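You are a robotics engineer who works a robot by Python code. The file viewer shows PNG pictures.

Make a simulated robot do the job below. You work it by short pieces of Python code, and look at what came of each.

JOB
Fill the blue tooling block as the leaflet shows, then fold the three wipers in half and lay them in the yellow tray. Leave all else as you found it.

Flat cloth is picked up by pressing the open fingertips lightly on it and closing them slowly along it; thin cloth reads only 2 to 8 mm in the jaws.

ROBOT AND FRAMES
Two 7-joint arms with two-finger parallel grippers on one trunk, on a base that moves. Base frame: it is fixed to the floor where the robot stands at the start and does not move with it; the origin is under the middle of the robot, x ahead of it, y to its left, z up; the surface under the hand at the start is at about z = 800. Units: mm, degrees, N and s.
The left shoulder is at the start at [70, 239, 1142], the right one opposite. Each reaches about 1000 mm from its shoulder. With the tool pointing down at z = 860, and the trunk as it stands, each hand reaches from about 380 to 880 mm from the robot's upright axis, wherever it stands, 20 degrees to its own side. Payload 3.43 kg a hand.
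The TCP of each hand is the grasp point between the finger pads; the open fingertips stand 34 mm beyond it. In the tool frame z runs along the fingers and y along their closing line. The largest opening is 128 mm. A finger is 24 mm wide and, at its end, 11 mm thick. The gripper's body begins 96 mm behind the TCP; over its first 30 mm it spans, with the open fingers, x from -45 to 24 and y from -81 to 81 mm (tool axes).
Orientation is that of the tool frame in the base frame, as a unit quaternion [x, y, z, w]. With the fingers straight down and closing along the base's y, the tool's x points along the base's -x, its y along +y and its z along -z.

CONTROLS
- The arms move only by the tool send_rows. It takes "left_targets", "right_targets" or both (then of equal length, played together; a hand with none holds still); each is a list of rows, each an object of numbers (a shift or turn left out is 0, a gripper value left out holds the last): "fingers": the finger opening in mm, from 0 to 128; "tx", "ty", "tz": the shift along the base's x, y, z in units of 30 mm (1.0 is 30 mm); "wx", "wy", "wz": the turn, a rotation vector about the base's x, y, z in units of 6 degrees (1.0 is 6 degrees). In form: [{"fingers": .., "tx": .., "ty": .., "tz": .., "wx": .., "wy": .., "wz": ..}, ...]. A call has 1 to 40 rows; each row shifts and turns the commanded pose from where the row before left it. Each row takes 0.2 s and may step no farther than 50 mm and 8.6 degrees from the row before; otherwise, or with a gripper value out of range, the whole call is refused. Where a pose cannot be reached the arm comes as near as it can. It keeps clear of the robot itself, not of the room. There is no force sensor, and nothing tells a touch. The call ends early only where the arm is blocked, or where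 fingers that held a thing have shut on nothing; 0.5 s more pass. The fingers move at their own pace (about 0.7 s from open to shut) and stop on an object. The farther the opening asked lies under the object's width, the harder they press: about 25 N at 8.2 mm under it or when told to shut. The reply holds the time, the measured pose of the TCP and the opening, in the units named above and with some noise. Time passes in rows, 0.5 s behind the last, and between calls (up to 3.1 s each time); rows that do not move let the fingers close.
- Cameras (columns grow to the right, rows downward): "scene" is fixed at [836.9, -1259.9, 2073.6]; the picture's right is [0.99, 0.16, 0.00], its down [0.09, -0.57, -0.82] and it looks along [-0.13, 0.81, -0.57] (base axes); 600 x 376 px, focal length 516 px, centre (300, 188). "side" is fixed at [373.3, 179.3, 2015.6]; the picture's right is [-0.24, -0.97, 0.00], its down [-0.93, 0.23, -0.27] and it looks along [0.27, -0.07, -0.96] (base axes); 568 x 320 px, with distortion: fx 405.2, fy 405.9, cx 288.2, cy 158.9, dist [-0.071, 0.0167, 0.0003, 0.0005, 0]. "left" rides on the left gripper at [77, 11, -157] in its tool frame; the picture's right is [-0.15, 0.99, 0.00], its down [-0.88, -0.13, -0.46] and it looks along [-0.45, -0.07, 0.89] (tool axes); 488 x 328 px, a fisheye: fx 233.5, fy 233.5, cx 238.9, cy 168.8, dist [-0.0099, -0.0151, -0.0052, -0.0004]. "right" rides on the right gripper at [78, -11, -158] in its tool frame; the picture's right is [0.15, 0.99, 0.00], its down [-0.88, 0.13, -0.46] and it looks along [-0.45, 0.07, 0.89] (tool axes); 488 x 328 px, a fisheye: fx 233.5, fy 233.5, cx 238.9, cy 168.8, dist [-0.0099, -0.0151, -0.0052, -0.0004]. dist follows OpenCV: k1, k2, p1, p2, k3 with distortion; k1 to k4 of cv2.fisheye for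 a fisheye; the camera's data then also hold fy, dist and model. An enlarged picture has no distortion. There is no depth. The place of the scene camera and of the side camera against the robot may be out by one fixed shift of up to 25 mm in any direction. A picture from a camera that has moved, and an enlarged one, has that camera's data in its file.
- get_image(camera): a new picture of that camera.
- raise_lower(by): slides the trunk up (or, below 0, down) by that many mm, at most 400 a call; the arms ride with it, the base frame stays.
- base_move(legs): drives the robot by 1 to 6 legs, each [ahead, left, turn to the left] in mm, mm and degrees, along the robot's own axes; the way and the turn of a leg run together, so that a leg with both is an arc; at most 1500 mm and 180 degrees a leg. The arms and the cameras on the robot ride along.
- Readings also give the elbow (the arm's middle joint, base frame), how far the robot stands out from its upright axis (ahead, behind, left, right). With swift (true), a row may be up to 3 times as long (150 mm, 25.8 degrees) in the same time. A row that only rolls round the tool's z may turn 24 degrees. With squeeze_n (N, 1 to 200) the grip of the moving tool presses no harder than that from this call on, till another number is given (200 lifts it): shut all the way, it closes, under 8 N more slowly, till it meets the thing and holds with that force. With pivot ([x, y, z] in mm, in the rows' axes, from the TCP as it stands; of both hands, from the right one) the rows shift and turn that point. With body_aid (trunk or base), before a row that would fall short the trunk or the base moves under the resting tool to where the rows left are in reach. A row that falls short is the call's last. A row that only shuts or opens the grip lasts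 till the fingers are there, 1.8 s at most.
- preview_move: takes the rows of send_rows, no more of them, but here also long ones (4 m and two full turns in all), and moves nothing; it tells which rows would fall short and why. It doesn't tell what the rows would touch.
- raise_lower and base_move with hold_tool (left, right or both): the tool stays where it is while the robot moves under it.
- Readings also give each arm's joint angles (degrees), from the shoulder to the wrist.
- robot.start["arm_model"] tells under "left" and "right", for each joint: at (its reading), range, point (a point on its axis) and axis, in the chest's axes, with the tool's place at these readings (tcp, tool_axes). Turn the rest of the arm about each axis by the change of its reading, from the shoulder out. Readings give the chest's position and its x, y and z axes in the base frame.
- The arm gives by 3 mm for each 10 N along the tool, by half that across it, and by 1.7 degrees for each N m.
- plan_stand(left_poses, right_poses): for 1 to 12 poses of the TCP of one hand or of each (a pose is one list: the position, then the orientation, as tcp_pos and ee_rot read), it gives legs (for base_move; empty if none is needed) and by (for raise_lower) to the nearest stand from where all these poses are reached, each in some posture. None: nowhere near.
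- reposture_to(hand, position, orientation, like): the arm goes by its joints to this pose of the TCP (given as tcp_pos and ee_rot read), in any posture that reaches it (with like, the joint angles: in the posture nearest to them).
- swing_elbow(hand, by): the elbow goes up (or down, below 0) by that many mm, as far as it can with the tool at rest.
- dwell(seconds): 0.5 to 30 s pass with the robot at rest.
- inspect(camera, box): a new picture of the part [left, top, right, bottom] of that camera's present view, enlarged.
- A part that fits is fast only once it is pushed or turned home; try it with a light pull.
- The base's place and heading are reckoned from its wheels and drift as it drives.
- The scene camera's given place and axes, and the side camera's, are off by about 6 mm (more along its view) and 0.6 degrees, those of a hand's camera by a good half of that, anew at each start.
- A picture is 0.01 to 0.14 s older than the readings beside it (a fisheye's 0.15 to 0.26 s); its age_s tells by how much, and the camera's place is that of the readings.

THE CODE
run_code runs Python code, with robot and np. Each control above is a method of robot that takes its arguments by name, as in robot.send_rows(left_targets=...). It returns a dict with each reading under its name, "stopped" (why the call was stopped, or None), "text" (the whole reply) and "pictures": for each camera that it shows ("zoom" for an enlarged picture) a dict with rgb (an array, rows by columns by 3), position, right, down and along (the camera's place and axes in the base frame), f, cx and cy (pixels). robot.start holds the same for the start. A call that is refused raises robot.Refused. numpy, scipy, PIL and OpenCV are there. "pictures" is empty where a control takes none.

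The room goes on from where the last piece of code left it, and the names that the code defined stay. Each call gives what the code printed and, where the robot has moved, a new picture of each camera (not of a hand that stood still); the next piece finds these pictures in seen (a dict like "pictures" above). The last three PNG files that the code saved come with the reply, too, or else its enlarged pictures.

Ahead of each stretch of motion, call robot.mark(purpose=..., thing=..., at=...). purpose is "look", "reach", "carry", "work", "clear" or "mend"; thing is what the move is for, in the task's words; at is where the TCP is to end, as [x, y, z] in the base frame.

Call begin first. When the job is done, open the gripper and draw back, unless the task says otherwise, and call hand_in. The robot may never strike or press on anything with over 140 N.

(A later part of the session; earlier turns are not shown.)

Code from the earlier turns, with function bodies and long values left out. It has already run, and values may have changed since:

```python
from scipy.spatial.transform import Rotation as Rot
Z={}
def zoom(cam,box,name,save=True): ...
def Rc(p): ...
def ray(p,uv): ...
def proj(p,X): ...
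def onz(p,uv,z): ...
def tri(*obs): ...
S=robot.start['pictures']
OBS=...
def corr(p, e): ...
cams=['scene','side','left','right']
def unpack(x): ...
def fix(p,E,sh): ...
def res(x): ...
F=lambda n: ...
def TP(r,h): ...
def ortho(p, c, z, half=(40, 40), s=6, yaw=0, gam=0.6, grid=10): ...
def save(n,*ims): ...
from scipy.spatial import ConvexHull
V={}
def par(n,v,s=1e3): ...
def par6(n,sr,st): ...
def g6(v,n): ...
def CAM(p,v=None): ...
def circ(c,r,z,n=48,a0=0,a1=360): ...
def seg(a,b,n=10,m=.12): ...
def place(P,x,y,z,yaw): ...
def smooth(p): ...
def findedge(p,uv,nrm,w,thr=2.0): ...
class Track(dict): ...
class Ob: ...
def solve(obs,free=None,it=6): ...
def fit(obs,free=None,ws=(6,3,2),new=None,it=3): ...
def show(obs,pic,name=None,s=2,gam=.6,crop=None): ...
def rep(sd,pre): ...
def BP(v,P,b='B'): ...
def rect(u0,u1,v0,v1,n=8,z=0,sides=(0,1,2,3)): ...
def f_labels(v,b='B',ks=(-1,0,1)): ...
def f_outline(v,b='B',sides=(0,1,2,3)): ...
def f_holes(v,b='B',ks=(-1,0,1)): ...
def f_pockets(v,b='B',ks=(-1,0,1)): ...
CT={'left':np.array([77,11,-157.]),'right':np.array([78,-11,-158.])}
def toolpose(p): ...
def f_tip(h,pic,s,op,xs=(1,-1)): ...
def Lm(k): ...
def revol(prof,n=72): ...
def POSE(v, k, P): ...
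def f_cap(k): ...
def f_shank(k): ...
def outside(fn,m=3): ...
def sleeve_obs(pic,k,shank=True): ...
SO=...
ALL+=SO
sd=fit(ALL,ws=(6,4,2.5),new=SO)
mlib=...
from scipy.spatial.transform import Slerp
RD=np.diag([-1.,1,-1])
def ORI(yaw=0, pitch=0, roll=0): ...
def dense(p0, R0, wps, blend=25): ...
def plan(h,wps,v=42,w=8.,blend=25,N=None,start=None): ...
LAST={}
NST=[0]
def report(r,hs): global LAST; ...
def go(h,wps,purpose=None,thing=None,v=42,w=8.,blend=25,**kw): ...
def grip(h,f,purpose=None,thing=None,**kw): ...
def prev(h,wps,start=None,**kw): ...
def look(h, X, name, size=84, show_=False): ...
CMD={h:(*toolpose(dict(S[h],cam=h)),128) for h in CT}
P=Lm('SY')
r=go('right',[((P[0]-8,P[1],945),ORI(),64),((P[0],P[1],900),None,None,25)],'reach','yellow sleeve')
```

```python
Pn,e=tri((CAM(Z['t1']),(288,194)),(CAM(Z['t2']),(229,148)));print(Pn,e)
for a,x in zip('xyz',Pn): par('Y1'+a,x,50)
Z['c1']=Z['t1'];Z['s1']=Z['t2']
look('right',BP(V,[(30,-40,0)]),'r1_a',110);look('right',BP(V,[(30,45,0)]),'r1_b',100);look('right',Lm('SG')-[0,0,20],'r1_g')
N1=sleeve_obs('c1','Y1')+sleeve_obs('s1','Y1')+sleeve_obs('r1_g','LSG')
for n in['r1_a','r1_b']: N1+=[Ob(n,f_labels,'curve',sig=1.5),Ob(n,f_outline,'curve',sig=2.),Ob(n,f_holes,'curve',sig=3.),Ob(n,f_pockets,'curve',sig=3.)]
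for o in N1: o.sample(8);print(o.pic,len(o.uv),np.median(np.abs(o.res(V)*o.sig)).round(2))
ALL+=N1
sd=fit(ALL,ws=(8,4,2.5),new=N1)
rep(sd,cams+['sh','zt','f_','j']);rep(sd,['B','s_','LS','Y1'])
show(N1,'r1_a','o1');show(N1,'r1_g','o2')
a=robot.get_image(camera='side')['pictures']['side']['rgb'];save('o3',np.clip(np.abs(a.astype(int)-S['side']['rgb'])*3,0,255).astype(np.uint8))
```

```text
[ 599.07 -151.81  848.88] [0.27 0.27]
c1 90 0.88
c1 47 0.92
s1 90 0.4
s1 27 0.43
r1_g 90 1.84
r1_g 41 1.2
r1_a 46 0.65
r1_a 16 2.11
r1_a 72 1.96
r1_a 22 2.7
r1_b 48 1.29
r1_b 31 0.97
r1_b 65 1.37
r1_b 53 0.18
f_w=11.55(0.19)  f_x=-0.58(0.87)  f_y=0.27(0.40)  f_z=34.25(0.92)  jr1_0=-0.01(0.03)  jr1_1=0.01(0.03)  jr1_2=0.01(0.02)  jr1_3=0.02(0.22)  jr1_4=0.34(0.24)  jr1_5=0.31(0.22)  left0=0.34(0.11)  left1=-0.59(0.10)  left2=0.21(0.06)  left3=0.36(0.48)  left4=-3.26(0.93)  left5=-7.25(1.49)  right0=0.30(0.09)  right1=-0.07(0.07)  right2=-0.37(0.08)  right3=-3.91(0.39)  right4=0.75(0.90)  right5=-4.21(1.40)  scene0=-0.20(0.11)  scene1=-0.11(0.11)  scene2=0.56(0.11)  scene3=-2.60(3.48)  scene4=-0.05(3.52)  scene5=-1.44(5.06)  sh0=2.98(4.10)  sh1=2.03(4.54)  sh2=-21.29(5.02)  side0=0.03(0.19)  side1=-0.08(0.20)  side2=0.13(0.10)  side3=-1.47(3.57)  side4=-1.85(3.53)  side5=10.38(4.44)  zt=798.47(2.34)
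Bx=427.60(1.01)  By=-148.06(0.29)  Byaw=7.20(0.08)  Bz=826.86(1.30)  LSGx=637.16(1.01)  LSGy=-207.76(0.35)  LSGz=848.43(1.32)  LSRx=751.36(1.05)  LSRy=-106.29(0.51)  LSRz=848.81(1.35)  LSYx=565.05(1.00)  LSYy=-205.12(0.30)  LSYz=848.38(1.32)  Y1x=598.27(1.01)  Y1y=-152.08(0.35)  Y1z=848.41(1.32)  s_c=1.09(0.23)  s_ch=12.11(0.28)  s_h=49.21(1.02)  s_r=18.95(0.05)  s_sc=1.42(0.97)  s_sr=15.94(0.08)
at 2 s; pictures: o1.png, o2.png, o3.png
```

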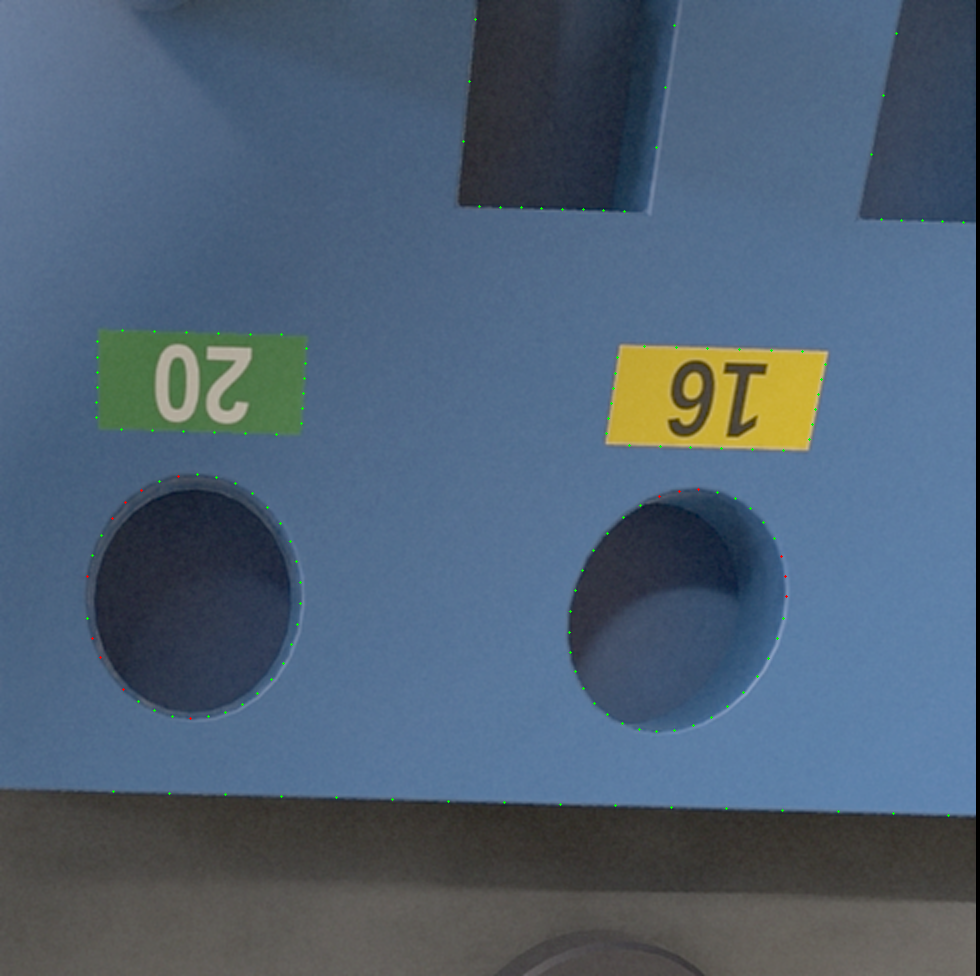

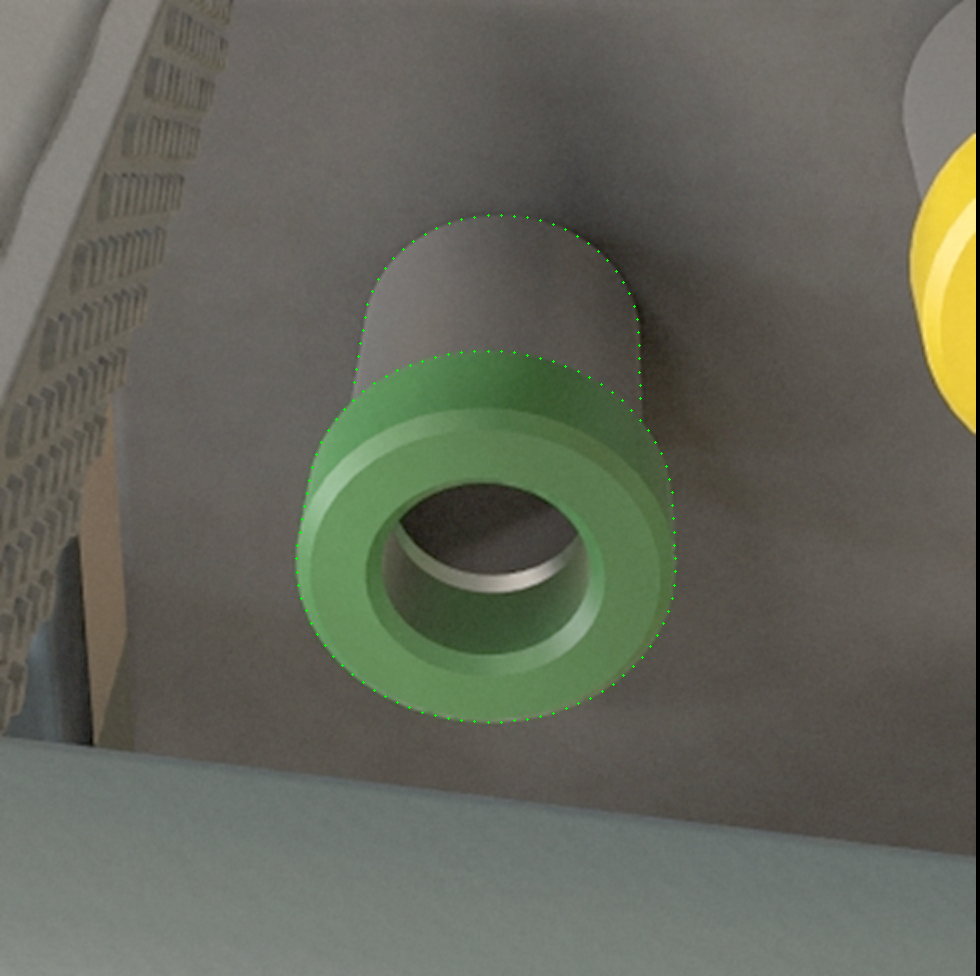

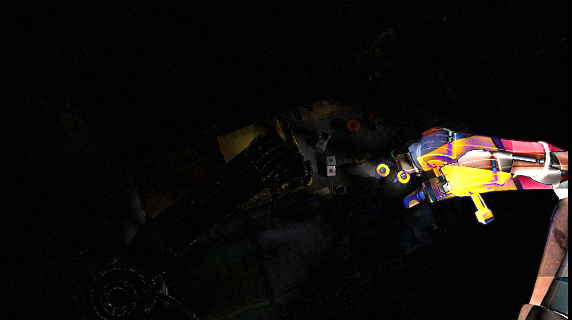

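```python
old={h:CT[h].copy() for h in CT}
CT['right']=np.array([76.3,-9.73,-158.65]);CT['left']=np.array([76.15,12.52,-155.6])
for h in CT: CMD[h]=(CMD[h][0]+CMD[h][1]@(old[h]-CT[h]),CMD[h][1],CMD[h][2])
ALL=[o for o in ALL if o.pic not in('r_fl','r_fr','l_fl','l_fr','c_fing','c_lfing')]
ALL+=[Ob('r_fl',f_tip('right','r_fl',-1,128),'pt',[(402,117),(400,240)],2.5),Ob('r_fr',f_tip('right','r_fl',1,128),'pt',[(119,107),(84,215)],2.5),
 Ob('l_fl',f_tip('left','l_fl',-1,128),'pt',[(358,124),(394,237)],2.5),Ob('l_fr',f_tip('left','l_fl',1,128),'pt',[(105,139),(106,258)],2.5),
 Ob('c_fing',f_tip('right','r_fl',1,128),'pt',[(314,168),(352,171)],2.5),Ob('c_lfing',f_tip('left','l_fl',1,128),'pt',[(287,161),(328,163)],2.5),
 Ob('t3',f_tip('right','t3',-1,64.4,(1,)),'pt',[(90,175)],1.5),Ob('t3',f_tip('right','t3',1,64.4,(1,)),'pt',[(288,205)],1.5)]
sd=solve(ALL);rep(sd,['right','zt','f_']);rep(sd,['B','LS','Y1'])
def XYZ(k): return np.array([V[k+a] for a in 'xyz'])
P=XYZ('Y1');print(P,CMD['right'][0])
r=go('right',[((P[0],P[1],900),None,None),((P[0],P[1],P[2]+12),None,None,20)],'reach','yellow sleeve',blend=12)
```

```text
f_w=11.55(0.17)  f_x=-0.87(0.87)  f_y=0.51(0.33)  f_z=34.30(0.92)  right0=0.28(0.09)  right1=-0.10(0.07)  right2=-0.32(0.08)  right3=-4.83(0.36)  right4=-0.88(0.90)  right5=-5.41(1.34)  zt=798.70(2.34)
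Bx=425.98(1.00)  By=-149.31(0.27)  Byaw=7.15(0.08)  Bz=827.08(1.27)  LSGx=635.69(1.00)  LSGy=-209.21(0.33)  LSGz=848.54(1.29)  LSRx=750.12(1.05)  LSRy=-107.74(0.50)  LSRz=848.91(1.32)  LSYx=563.50(0.99)  LSYy=-206.51(0.28)  LSYz=848.53(1.28)  Y1x=596.81(1.00)  Y1y=-153.46(0.34)  Y1z=848.57(1.29)
[ 596.81 -153.46  848.57] [ 563.68 -206.49  899.35]
right t 4.1 tcp [ 595.6 -153.   861.5] err [-1.21  0.46  0.93] [0.   0.11 0.  ] w 64.4 q [84.8, 34.5, -89.0, 103.5, -94.7, 89.1, -111.0] elb [440.0, -455.0, 1108.0] chest [5.1, 0.1, 1141.1]
at 4 s; pictures: scene, right, side
```

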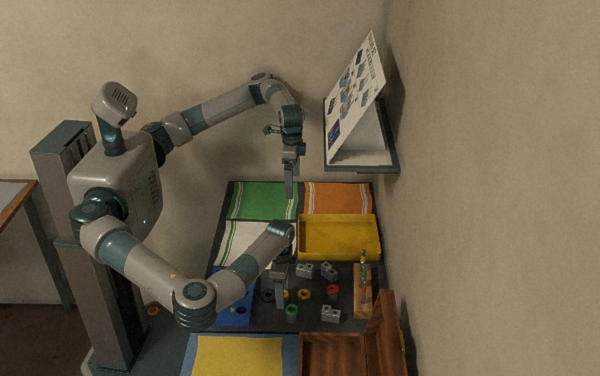

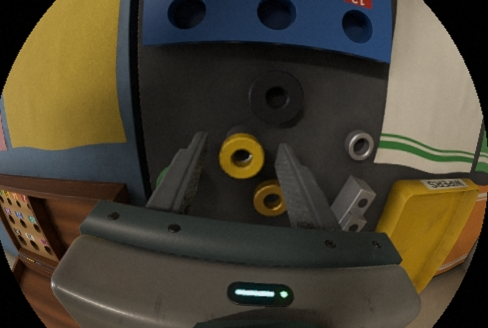

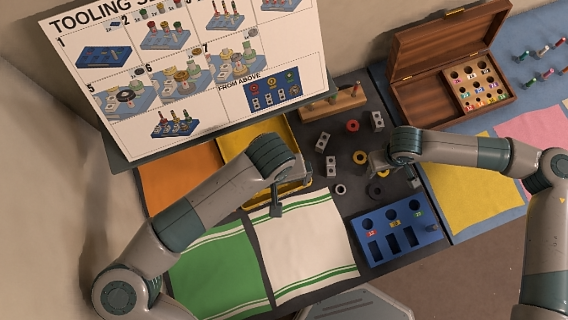

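```python
def rebase(h):
    p,R=toolpose(look.p[h]) if look.n.get(h)==NST[0] else TP(LAST,h);CMD[h]=(p,CMD[h][1],CMD[h][2])
def block_obs(n,b='B',holes=(-1,0,1),pockets=(-1,0,1),labels=(-1,0,1),keep=None,outline=True):
    o=[Ob(n,lambda v:f_labels(v,b,labels),'curve',sig=1.5,keep=keep)] if labels else []
    if outline:o+=[Ob(n,lambda v:f_outline(v,b),'curve',sig=2.,keep=keep)]
    if holes:o+=[Ob(n,lambda v:f_holes(v,b,holes),'curve',sig=3.,keep=keep)]
    if pockets:o+=[Ob(n,lambda v:f_pockets(v,b,pockets),'curve',sig=3.,keep=keep)]
    return o
look('right',XYZ('Y1')-[0,0,15],'r2_y');look('right',BP(V,[(50,0,0)]),'r2_b',130)
N2=sleeve_obs('r2_y','Y1')+block_obs('r2_b');ALL+=N2
sd=fit(ALL,ws=(8,4,2.5),new=N2);rep(sd,['right','jr2','B','Y1','s_']);rebase('right')
show(N2,'r2_y','o1',s=1)
d=XYZ('Y1')-CMD['right'][0];print('sleeve top from TCP',d)
assert abs(d[1])<2 and abs(d[0])<3.5
grip('right',0,'reach','yellow sleeve')
look('right',XYZ('Y1')-[0,0,15],'r3_y')
for a,x in zip('xyz',XYZ('Y1')): par('Y2'+a,x,3 if a!='z' else .3)
par('Y2a',0,1);par('Y2b',0,1)
def fingers_hull(pic,op,s):
    p0,R0=toolpose(Z[pic]);return lambda v: np.array([p0+R0@[x,s*(op/2+y),z] for x in(-13,12) for y in(-.3,16) for z in(35,-90)])
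def keepall(*ks): return lambda U,N,C: np.all([k(U,N,C) for k in ks if k],axis=0)
def nofing(pic,op): return keepall(outside(fingers_hull(pic,op,1),2),outside(fingers_hull(pic,op,-1),2))
def held_sleeve(pic,k,op):
    o=sleeve_obs(pic,k)
    for x in o: x.keep=keepall(x.keep,nofing(pic,op))
    return o
N3=held_sleeve('r3_y','Y2',38);sd=fit(N3,free=['Y2'],ws=(10,5,2.5));rep(sd,['Y2']);show(N3,'r3_y','o2')
print(XYZ('Y2')-toolpose(Z['r3_y'])[0])
```

```text
Bx=425.70(0.97)  By=-149.41(0.26)  Byaw=7.13(0.08)  Bz=826.96(1.26)  Y1x=596.69(0.97)  Y1y=-153.48(0.28)  Y1z=848.30(1.27)  jr2_0=0.00(0.04)  jr2_1=-0.00(0.04)  jr2_2=0.01(0.04)  jr2_3=0.11(0.23)  jr2_4=0.13(0.25)  jr2_5=-0.33(0.26)  right0=0.34(0.07)  right1=-0.16(0.06)  right2=-0.33(0.08)  right3=-4.63(0.32)  right4=-0.65(0.88)  right5=-5.73(1.32)  s_c=1.10(0.23)  s_ch=12.13(0.27)  s_h=49.34(1.02)  s_r=18.98(0.04)  s_sc=1.42(0.97)  s_sr=15.96(0.07)
sleeve top from TCP [  1.05  -0.57 -13.21]
right t 5.1 tcp [ 595.5 -153.4  861.6] err [-0.14 -0.5   0.1 ] [-0.23  0.23 -0.11] w 37.4 q [84.9, 34.5, -89.0, 103.4, -94.7, 89.2, -110.9] elb [440.0, -455.0, 1109.0] chest [5.2, -0.2, 1141.1]  
Y2a=-0.30(0.20)  Y2b=0.08(0.19)  Y2x=596.95(0.12)  Y2y=-153.31(0.08)  Y2z=848.37(0.23)
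[  1.21   0.09 -13.42]
at 5 s; pictures: scene, right, side, o1.png, o2.png
```

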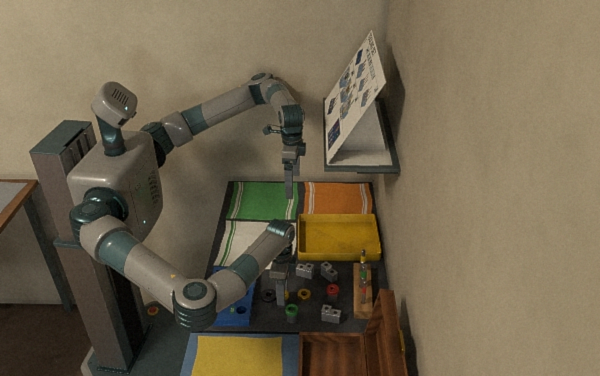

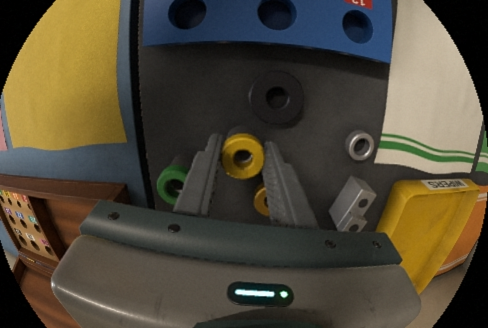

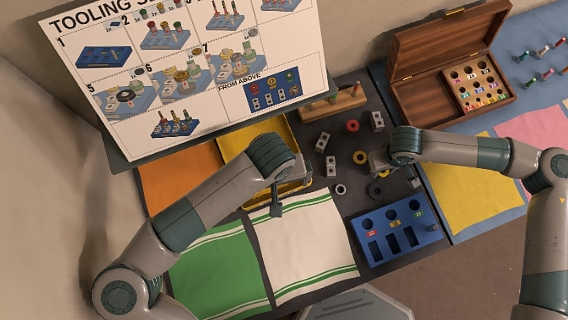

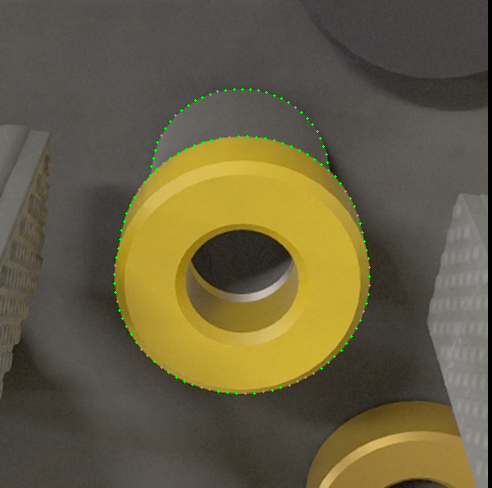

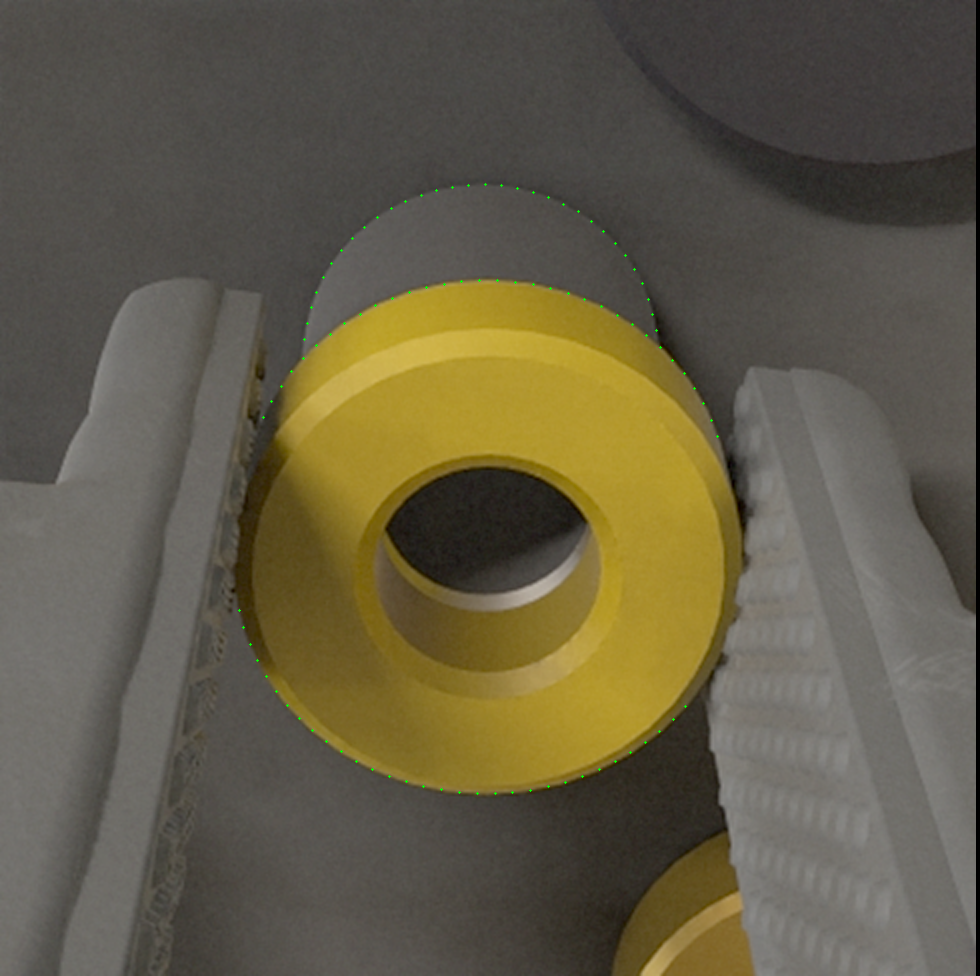

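```python
off=XYZ('Y2')-toolpose(Z['r3_y'])[0]
def hole(k,b='B'): return BP(V,[(V['b_hu'],k*V['b_sp'],0)],b)[0]
H=hole(0);T=H+[0,0,5+V['s_h']]-off;p=CMD['right'][0]
go('right',[((p[0],p[1],910),None,None,30),((T[0],T[1],912),),(T,None,None,15)],'carry','yellow sleeve',blend=22)
def newblock(b,src='B'):
    for a,s in zip(['x','y','z','yaw'],[3,3,.4,1]): par(b+a,V[src+a],s)
def newpart(k,P,sz=.4,tilt=1,yaw=None):
    for a,x in zip('xyz',P): par(k+a,x,3 if a!='z' else sz)
    if tilt: par(k+'a',0,tilt);par(k+'b',0,tilt)
    if yaw is not None: par(k+'yaw',yaw,3)
def hover_sleeve(k,off,extra=None):
    n=f'h{NST[0]}';p,R=TP(LAST,'right')
    look('right',p+off-[0,0,25],n+'a');look('right',BP(V,[(10,k*75,0)]),n+'b',150)
    p,R=toolpose(Z[n+'a']);newpart('H_',p+off);newblock('C')
    ob=held_sleeve(n+'a','H_',38)
    kp=lambda m: keepall(nofing(m,38),outside(f_cap('H_')),outside(f_shank('H_')),extra)
    for m in(n+'a',n+'b'): ob+=block_obs(m,'C',keep=kp(m))
    sd=fit(ob,free=['H_','C'],ws=(8,4,2.5));rep(sd,['H_','C'])
    save('o1',show(ob,n+'a',s=1),show(ob,n+'b',s=1))
    bot=POSE(V,'H_',[(0,0,-V['s_h'])])[0];print('off',XYZ('H_')-p,'bottom-hole',bot-hole(k,'C'),'top-hole',XYZ('H_')-hole(k,'C'))
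    return hole(k,'C')-bot
d=hover_sleeve(0,off)
```

```text
right t 7.1 tcp [ 468.2 -144.2  894.7] err [ 0.12 -0.15 -0.03] [ 0.    0.11 -0.11] w 37.4 q [87.1, 38.4, -88.0, 127.5, -91.8, 91.6, -90.9] elb [426.0, -480.0, 1125.0] chest [5.0, -0.1, 1141.6]  
Cx=425.52(0.07)  Cy=-149.54(0.06)  Cyaw=7.08(0.06)  Cz=826.09(0.23)  H_a=-0.18(0.21)  H_b=-0.01(0.19)  H_x=469.46(0.14)  H_y=-144.15(0.09)  H_z=881.16(0.26)
off [  1.22   0.1  -13.61] bottom-hole [ 0.36 -0.18  5.72] top-hole [ 0.35 -0.02 55.07]
at 7 s; pictures: scene, right, side, o1.png
```

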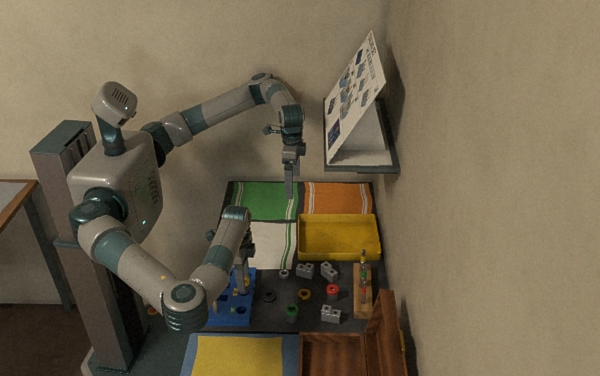

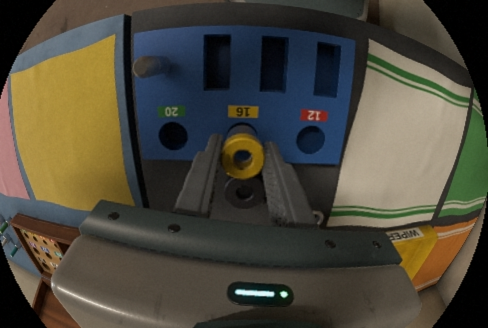

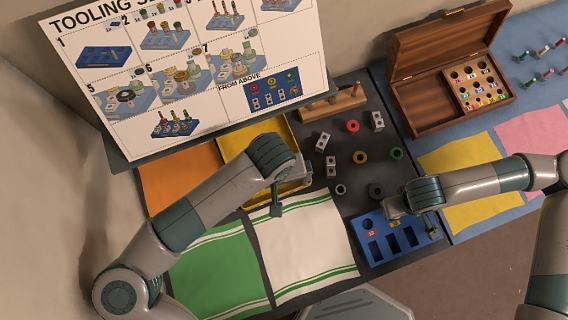

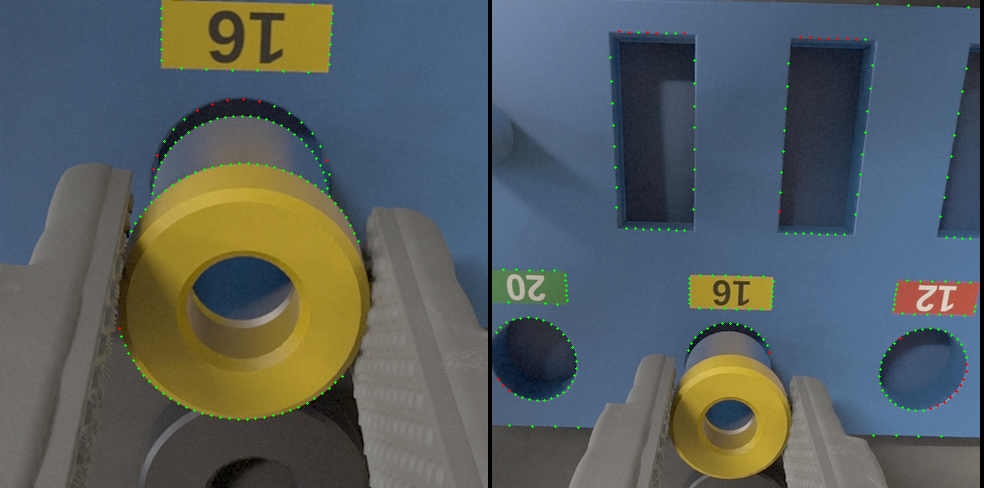

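```python
par('d_h',21,5);par('d_r',16.3,.2);par('d_p',20,5);par('d_pw',12.4,.6);par('d_pl',28,.6)
def inside(fn,m=2):
    def keep(U,N,C):
        Q=proj(C,fn(V));h=ConvexHull(Q);return (U@h.equations[:,:2].T+h.equations[:,2]).max(1)<-m
    return keep
DO=[]
for n,k in[('r1_a',0),('r1_a',-1),('r1_b',0),('r1_b',1),('r0_b',1),('l_b1',1),('l_b1',0),('r2_b',1),('r2_b',-1)]:
    DO.append(Ob(n,lambda v,k=k:[BP(v,circ((v['b_hu'],k*v['b_sp']),v['d_r'],-v['d_h'],48))],'curve',sig=2,thr=1,keep=inside(lambda v,k=k:np.vstack(f_holes(v,'B',(k,))),4)))
for n,k in[('h4b',0),('h4b',-1),('r0_d',1),('r0_d',0),('l_b1',1),('l_b1',0),('r0_c',-1)]:
    DO.append(Ob(n,lambda v,k=k:[BP(v,s) for s in rect(v['b_pu']-v['d_pl'],v['b_pu']+v['d_pl'],v['b_pv']+k*v['b_ps']-v['d_pw'],v['b_pv']+k*v['b_ps']+v['d_pw'],10,-v['d_p'])],'curve',sig=2,thr=1,keep=inside(lambda v,k=k:np.vstack(f_pockets(v,'B',(k,))),3)))
sd=fit(DO,free=['d_'],ws=(6,3,2));rep(sd,['d_'])
save('o1',show(DO,'r1_a',s=1),show(DO,'l_b1',s=1));save('o2',show(DO,'h4b',s=1),show(DO,'r0_d',s=1))
```

```text
d_h=19.18(0.32)  d_p=18.90(0.48)  d_pl=28.47(0.09)  d_pw=13.04(0.17)  d_r=16.43(0.10)
at 7 s; pictures: o1.png, o2.png
```

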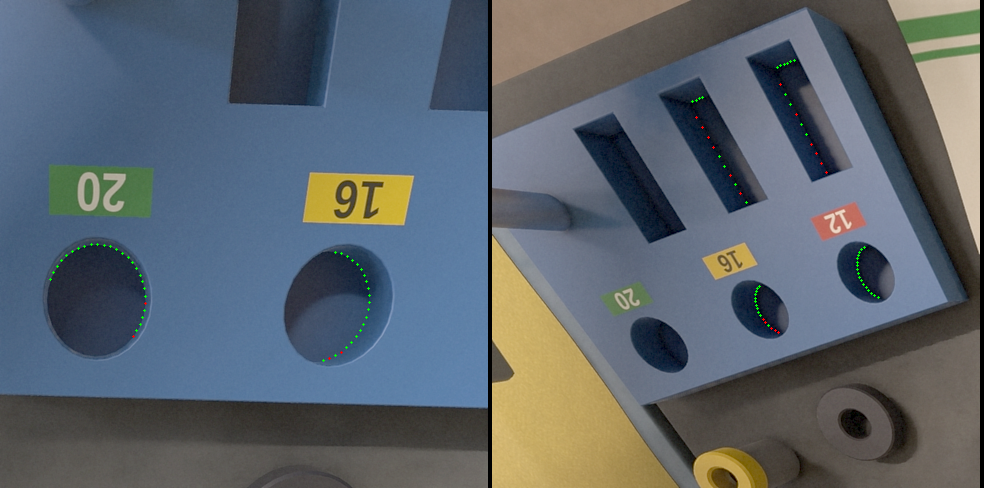

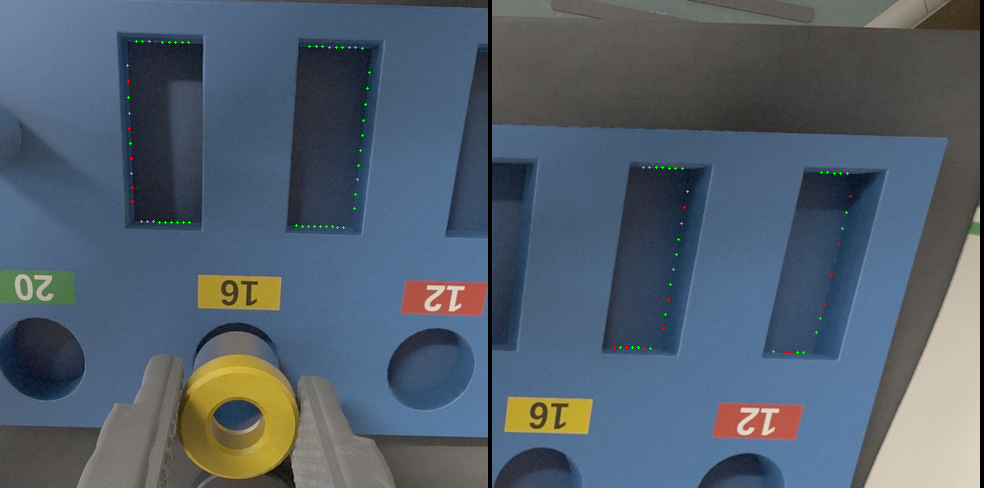

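```python
p=CMD['right'][0]+[d[0],d[1],0]
go('right',[(p+[0,0,-3],None,None,6),(p+[0,0,-28.3],None,None,8)],'carry','yellow sleeve',blend=1)
d=hover_sleeve(0,off)
```

```text
right t 8.2 tcp [ 467.8 -144.1  869.4] err [ 0.08 -0.23  2.97] [ 0.11  0.   -0.11] w 37.4 q [84.5, 38.4, -89.4, 127.3, -95.4, 90.3, -91.1] elb [424.0, -480.0, 1108.0] chest [4.4, -0.1, 1141.8]  
Cx=425.51(0.08)  Cy=-149.47(0.06)  Cyaw=7.04(0.07)  Cz=826.69(0.25)  H_a=0.35(0.27)  H_b=0.01(0.30)  H_x=469.26(0.14)  H_y=-144.01(0.09)  H_z=855.85(0.26)
off [  1.3    0.04 -13.58] bottom-hole [  0.14   0.38 -20.17] top-hole [ 0.16  0.07 29.17]
at 8 s; pictures: scene, right, side, o1.png
```

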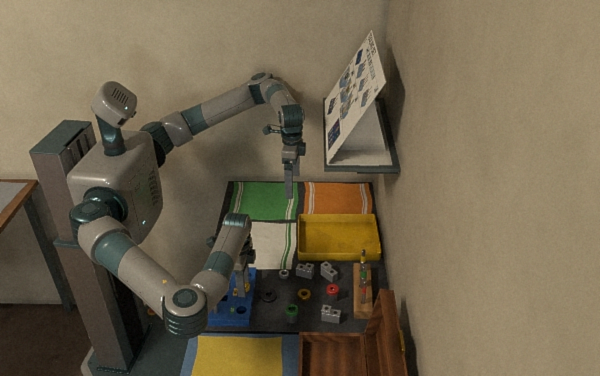

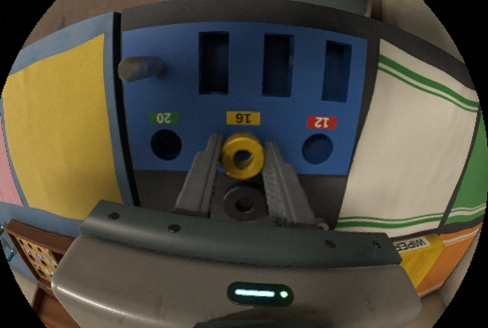

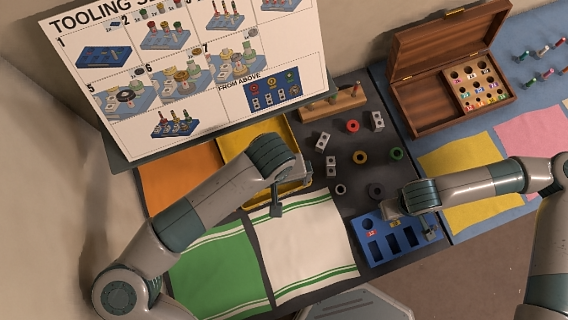

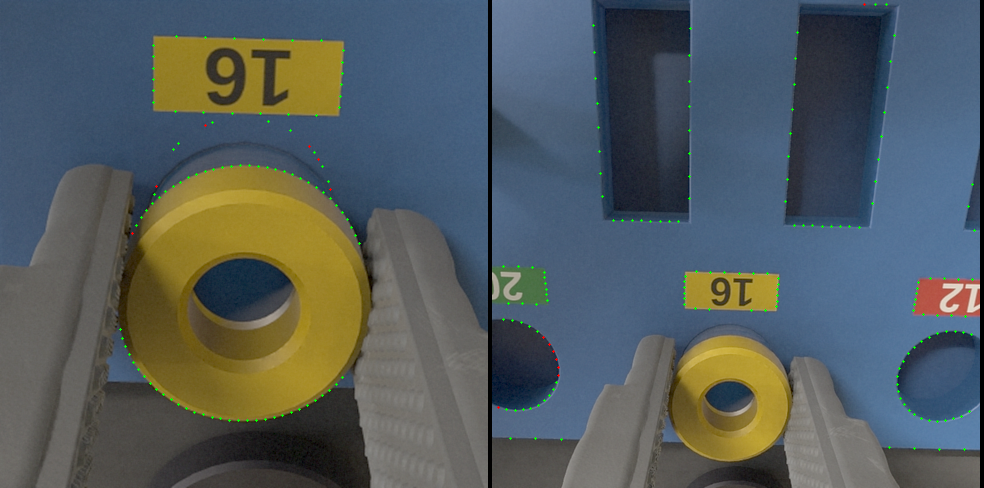

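```python
def release(h,f,thing): return grip(h,f,'clear',thing)
release('right',62,'yellow sleeve')
p=CMD['right'][0];P=XYZ('LSG')
go('right',[((p[0],p[1],915),None,None,30),((P[0],P[1],918),),((P[0],P[1],893),None,None,25)],'reach','green sleeve',blend=20)
look('right',P-[0,0,15],'r6_g');look('right',hole(0)+[0,0,25],'r6_y')
newpart('G1',P,.3,0);newpart('Y3',hole(0)+[0,0,29],2,0)
N=sleeve_obs('r6_g','G1')+sleeve_obs('r6_y','Y3',False);sd=fit(N,free=['G1','Y3'],ws=(10,4,2.5));rep(sd,['G1','Y3']);print(P)
save('o1',show(N,'r6_g',s=1),show(N,'r6_y',s=1))
```

```text
right t 8.8 tcp [ 467.8 -143.3  866.2] err [ 0.08  0.57 -0.23] [ 0.11  0.11 -0.11] w 62.5 q [84.2, 38.3, -89.5, 127.3, -95.7, 90.2, -91.0] elb [424.0, -480.0, 1106.0] chest [4.9, 0.0, 1141.6]  
right t 11.2 tcp [ 635.4 -209.2  893.2] err [-0.21  0.21  0.2 ] [0.11 0.11 0.  ] w 62.5 q [87.6, 38.2, -87.4, 96.7, -91.9, 91.2, -121.6] elb [426.0, -479.0, 1126.0] chest [5.1, -0.1, 1138.8]  
G1x=635.76(0.09)  G1y=-209.35(0.05)  G1z=848.08(0.24)  Y3x=469.71(0.26)  Y3y=-143.92(0.32)  Y3z=855.70(0.78)
[ 635.61 -209.41  848.39]
at 11 s; pictures: scene, right, side, o1.png
```

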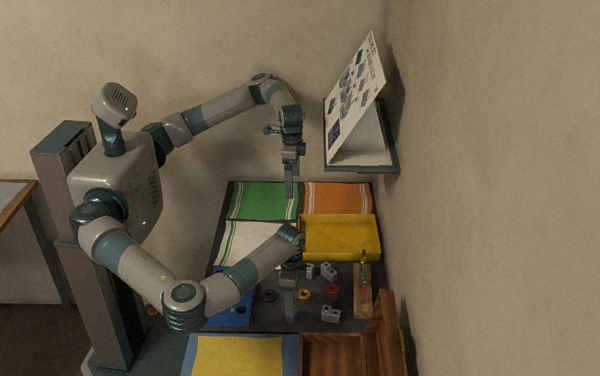

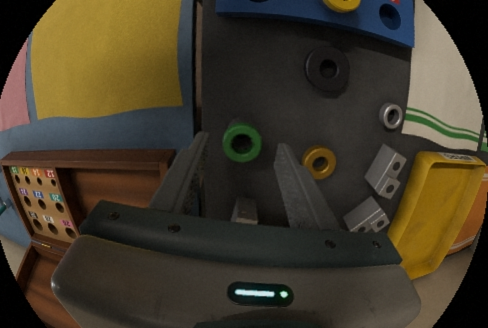

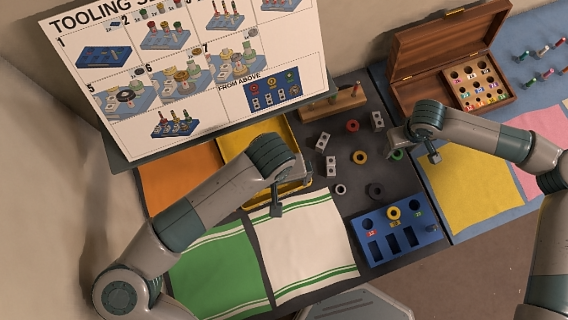

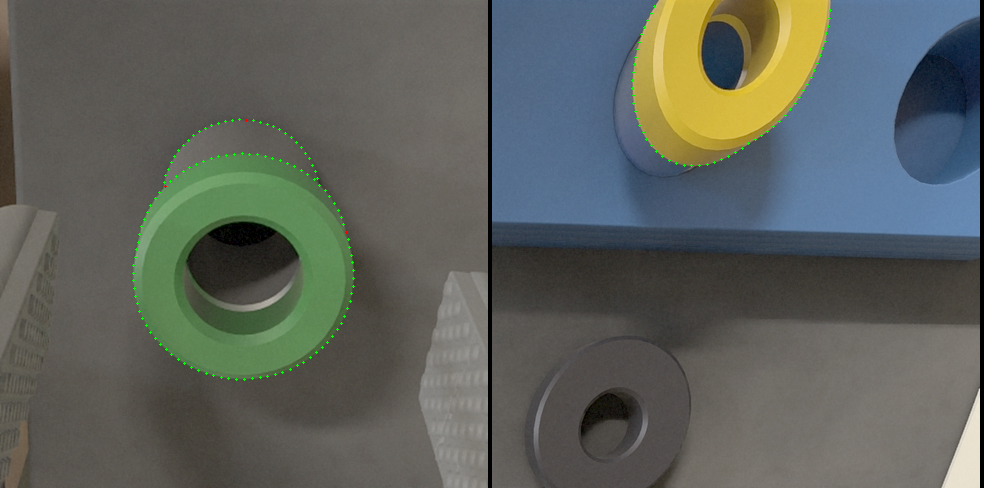

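```python
ALL+=sleeve_obs('r6_g','LSG');[o.sample(3) for o in ALL[-2:]]
look('right',Lm('J1lo')+[13,0,-15],'r6_j1');look('right',Lm('RB'),'r6_rb');look('right',Lm('RK'),'r6_rk');look('right',Lm('RS'),'r6_rs')
def pick_sleeve(P,k,thing,via=None):
    go('right',[((P[0]-.8,P[1]+.3,P[2]+13),None,None,18)],'reach',thing)
    r=grip('right',0)
    assert 35<r['right_gripper_width']<40
    n=f'g{NST[0]}';look('right',P-[0,0,15],n);newpart('H_',P,.3)
    N=held_sleeve(n,'H_',38);sd=fit(N,free=['H_'],ws=(10,5,2.5));rep(sd,['H_'])
    off=XYZ('H_')-toolpose(Z[n])[0];print('off',off);assert abs(off[0])<4
    T=hole(k)+[0,0,5+V['s_h']]-off;p=CMD['right'][0]
    go('right',via or [((p[0],p[1],910),None,None,30),((T[0],T[1],912),),(T,None,None,15)],'carry',thing,blend=22) if via is None else go('right',via(p,T),'carry',thing,blend=22)
    return off
off=pick_sleeve(XYZ('G1'),-1,'green sleeve')
def others(ks): 
    return keepall(*[outside(lambda v,k=k: hole(k)+revol([(20,0),(20,30)],24)) for k in ks])
d=hover_sleeve(-1,off,others([0]))
```

```text
right t 12.3 tcp [ 635.3 -209.3  861.4] err [ 0.34 -0.25  0.32] [ 0.11  0.11 -0.11] w 62.5 q [85.0, 38.1, -88.3, 96.4, -94.2, 88.9, -121.7] elb [426.0, -478.0, 1109.0] chest [5.2, -0.2, 1138.8]  
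right t 13.2 tcp [ 635.3 -209.2  861.3] err [ 0.34 -0.15  0.22] [ 0.11  0.23 -0.11] w 37.7 q [84.9, 38.1, -88.3, 96.3, -94.1, 88.9, -121.8] elb [426.0, -478.0, 1109.0] chest [5.1, -0.2, 1138.8]  
H_a=-0.07(0.20)  H_b=0.07(0.19)  H_x=635.89(0.12)  H_y=-208.98(0.08)  H_z=848.07(0.23)
off [  0.41   0.18 -13.24]
right t 15.3 tcp [ 478.5 -218.3  894.4] err [ 0.32  0.17 -0.15] [ 0.11  0.23 -0.11] w 37.7 q [86.2, 49.0, -86.8, 127.6, -91.8, 91.7, -101.4] elb [375.0, -541.0, 1123.0] chest [5.0, -0.4, 1141.6]  
Cx=425.94(0.11)  Cy=-149.09(0.07)  Cyaw=7.05(0.10)  Cz=826.30(0.26)  H_a=-0.11(0.21)  H_b=0.15(0.19)  H_x=479.25(0.13)  H_y=-218.04(0.09)  H_z=880.86(0.26)
off [  0.44   0.13 -13.52] bottom-hole [ 0.39 -0.09  5.22] top-hole [ 0.52  0.   54.56]
at 15 s; pictures: scene, right, side, o1.png
```

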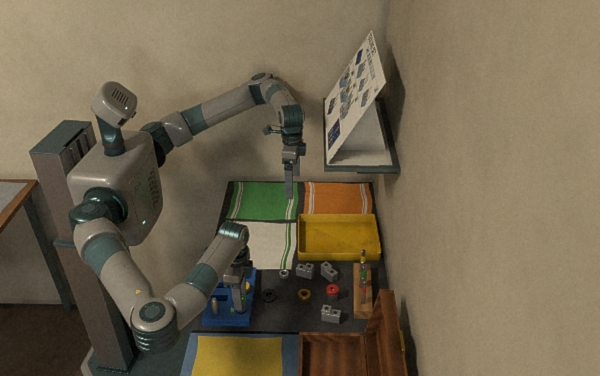

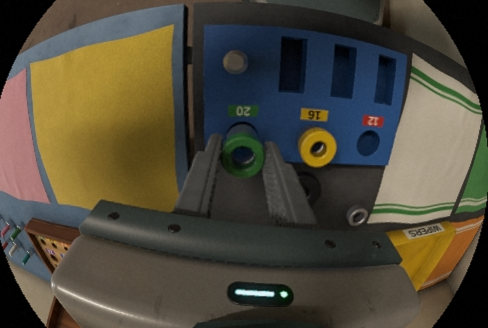

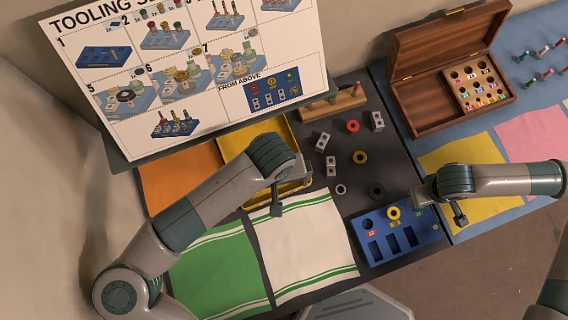

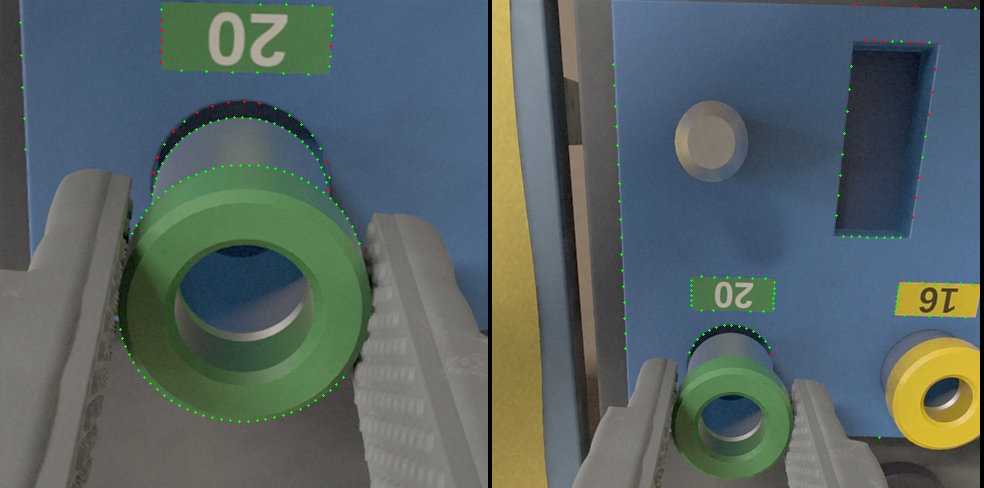

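```python
def seat_sleeve(d,thing):
    p=CMD['right'][0]+[d[0],d[1],0]
    r=go('right',[(p+[0,0,-3],None,None,6),((p[0],p[1],867.5),None,None,9)],'carry',thing,blend=1)
    assert r['right_tcp_pos'][2]<870
look('right',Lm('PIN'),'r9_pin')
seat_sleeve(d,'green sleeve')
release('right',60,'green sleeve')
p=CMD['right'][0];P=XYZ('LSR')
go('right',[((p[0],p[1],915),None,None,30),((P[0],P[1],918),),((P[0],P[1],893),None,None,25)],'reach','red sleeve',blend=20)
look('right',P-[0,0,15],'r12_r');newpart('R1',P,.3,0);V['R1z']=848.1;par('R1z',848.1,.3)
N=sleeve_obs('r12_r','R1');sd=fit(N,free=['R1'],ws=(10,4,2.5));rep(sd,['R1']);print(P)
look('right',Lm('J1lo')+[13,0,-15],'r12_j1');look('right',Lm('J2lo')+[-10,10,-15],'r12_j2');look('right',Lm('J3lo')+[-13,0,-15],'r12_j3');look('right',Lm('RB'),'r12_rb');look('right',Lm('RK'),'r12_rk');look('right',Lm('RS'),'r12_rs')
save('o1',show(N,'r12_r',s=1),show([],'r12_j1',s=1),show([],'r12_j2',s=1))
```

```text
right t 16.5 tcp [ 477.8 -218.7  869.2] err [ 0.01 -0.32  1.7 ] [ 0.23  0.11 -0.11] w 37.7 q [84.2, 49.1, -88.9, 127.4, -95.1, 89.5, -101.6] elb [374.0, -542.0, 1112.0] chest [4.4, -0.4, 1142.0]  
right t 17.1 tcp [ 477.8 -218.3  866.9] err [ 0.01  0.08 -0.6 ] [ 0.23  0.23 -0.11] w 59.6 q [84.0, 49.1, -89.0, 127.4, -95.3, 89.4, -101.6] elb [374.0, -542.0, 1111.0] chest [4.8, -0.4, 1141.8]  
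right t 19.9 tcp [ 750.3 -106.9  892.7] err [ 0.16  0.94 -0.3 ] [ 0.11  0.23 -0.11] w 59.6 q [88.3, 16.4, -87.6, 62.8, -92.3, 90.8, -133.5] elb [490.0, -329.0, 1129.0] chest [5.6, 0.5, 1139.3]  
R1x=750.43(0.09)  R1y=-107.17(0.05)  R1z=847.90(0.24)
[ 750.14 -107.84  848.66]
at 20 s; pictures: scene, right, side, o1.png
```

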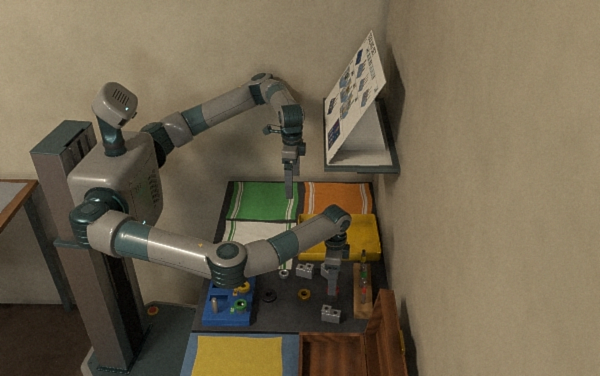

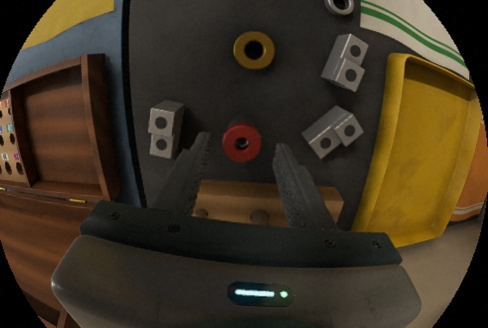

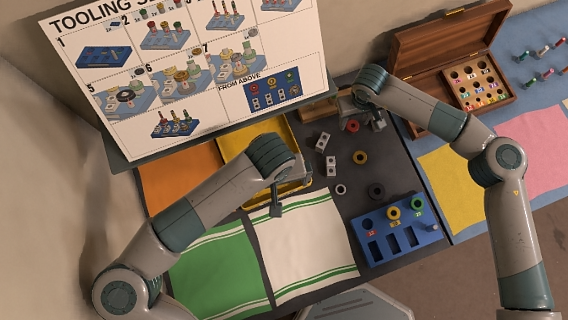

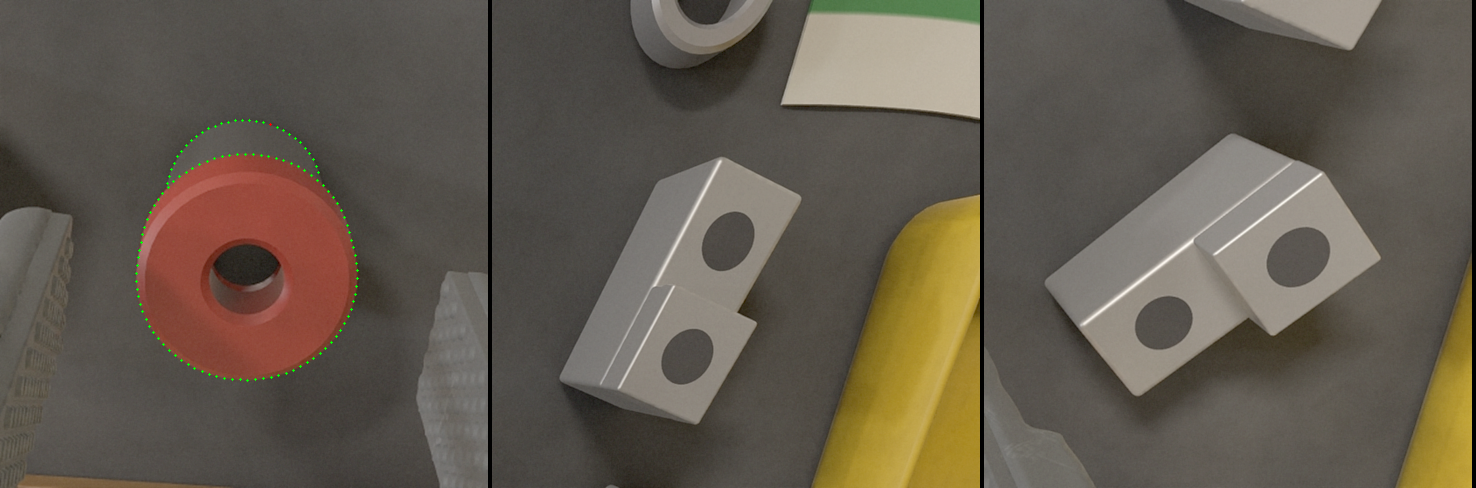

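```python
look('right',(835,-70,831),'r12_rack',170)
P=XYZ('R1')+[0,-.9,0]
off=pick_sleeve(P,1,'red sleeve')
d=hover_sleeve(1,off,others([0,-1]))
```

```text
right t 20.9 tcp [ 750.2 -107.2  860.6] err [ 0.57  0.57 -0.3 ] [ 0.11  0.23 -0.11] w 59.6 q [85.9, 16.3, -88.4, 62.6, -93.6, 88.4, -133.7] elb [489.0, -329.0, 1111.0] chest [5.7, 0.5, 1139.3]  
right t 21.8 tcp [ 749.7 -107.3  860.6] err [ 0.07  0.47 -0.3 ] [ 0.11  0.   -0.11] w 37.7 q [85.9, 16.5, -88.4, 62.9, -93.8, 88.3, -133.4] elb [489.0, -330.0, 1111.0] chest [5.4, 0.3, 1139.3]  
H_a=-0.81(0.20)  H_b=-0.11(0.19)  H_x=750.45(0.12)  H_y=-107.15(0.08)  H_z=847.97(0.23)
off [  0.49   0.21 -12.76]
right t 24.7 tcp [459.3 -69.8 894. ] err [-0.2   0.04 -0.07] [ 0.    0.11 -0.23] w 37.7 q [86.8, 27.4, -87.7, 124.8, -92.1, 92.3, -82.6] elb [465.0, -408.0, 1120.0] chest [5.1, 0.4, 1140.8]  
Cx=425.15(0.13)  Cy=-149.30(0.06)  Cyaw=7.08(0.09)  Cz=826.37(0.26)  H_a=-0.99(0.20)  H_b=0.07(0.19)  H_x=459.98(0.13)  H_y=-69.52(0.08)  H_z=881.32(0.26)
off [  0.49   0.17 -12.76] bottom-hole [ 0.41 -0.82  5.61] top-hole [ 0.47  0.03 54.95]
at 25 s; pictures: scene, right, side, o1.png
```

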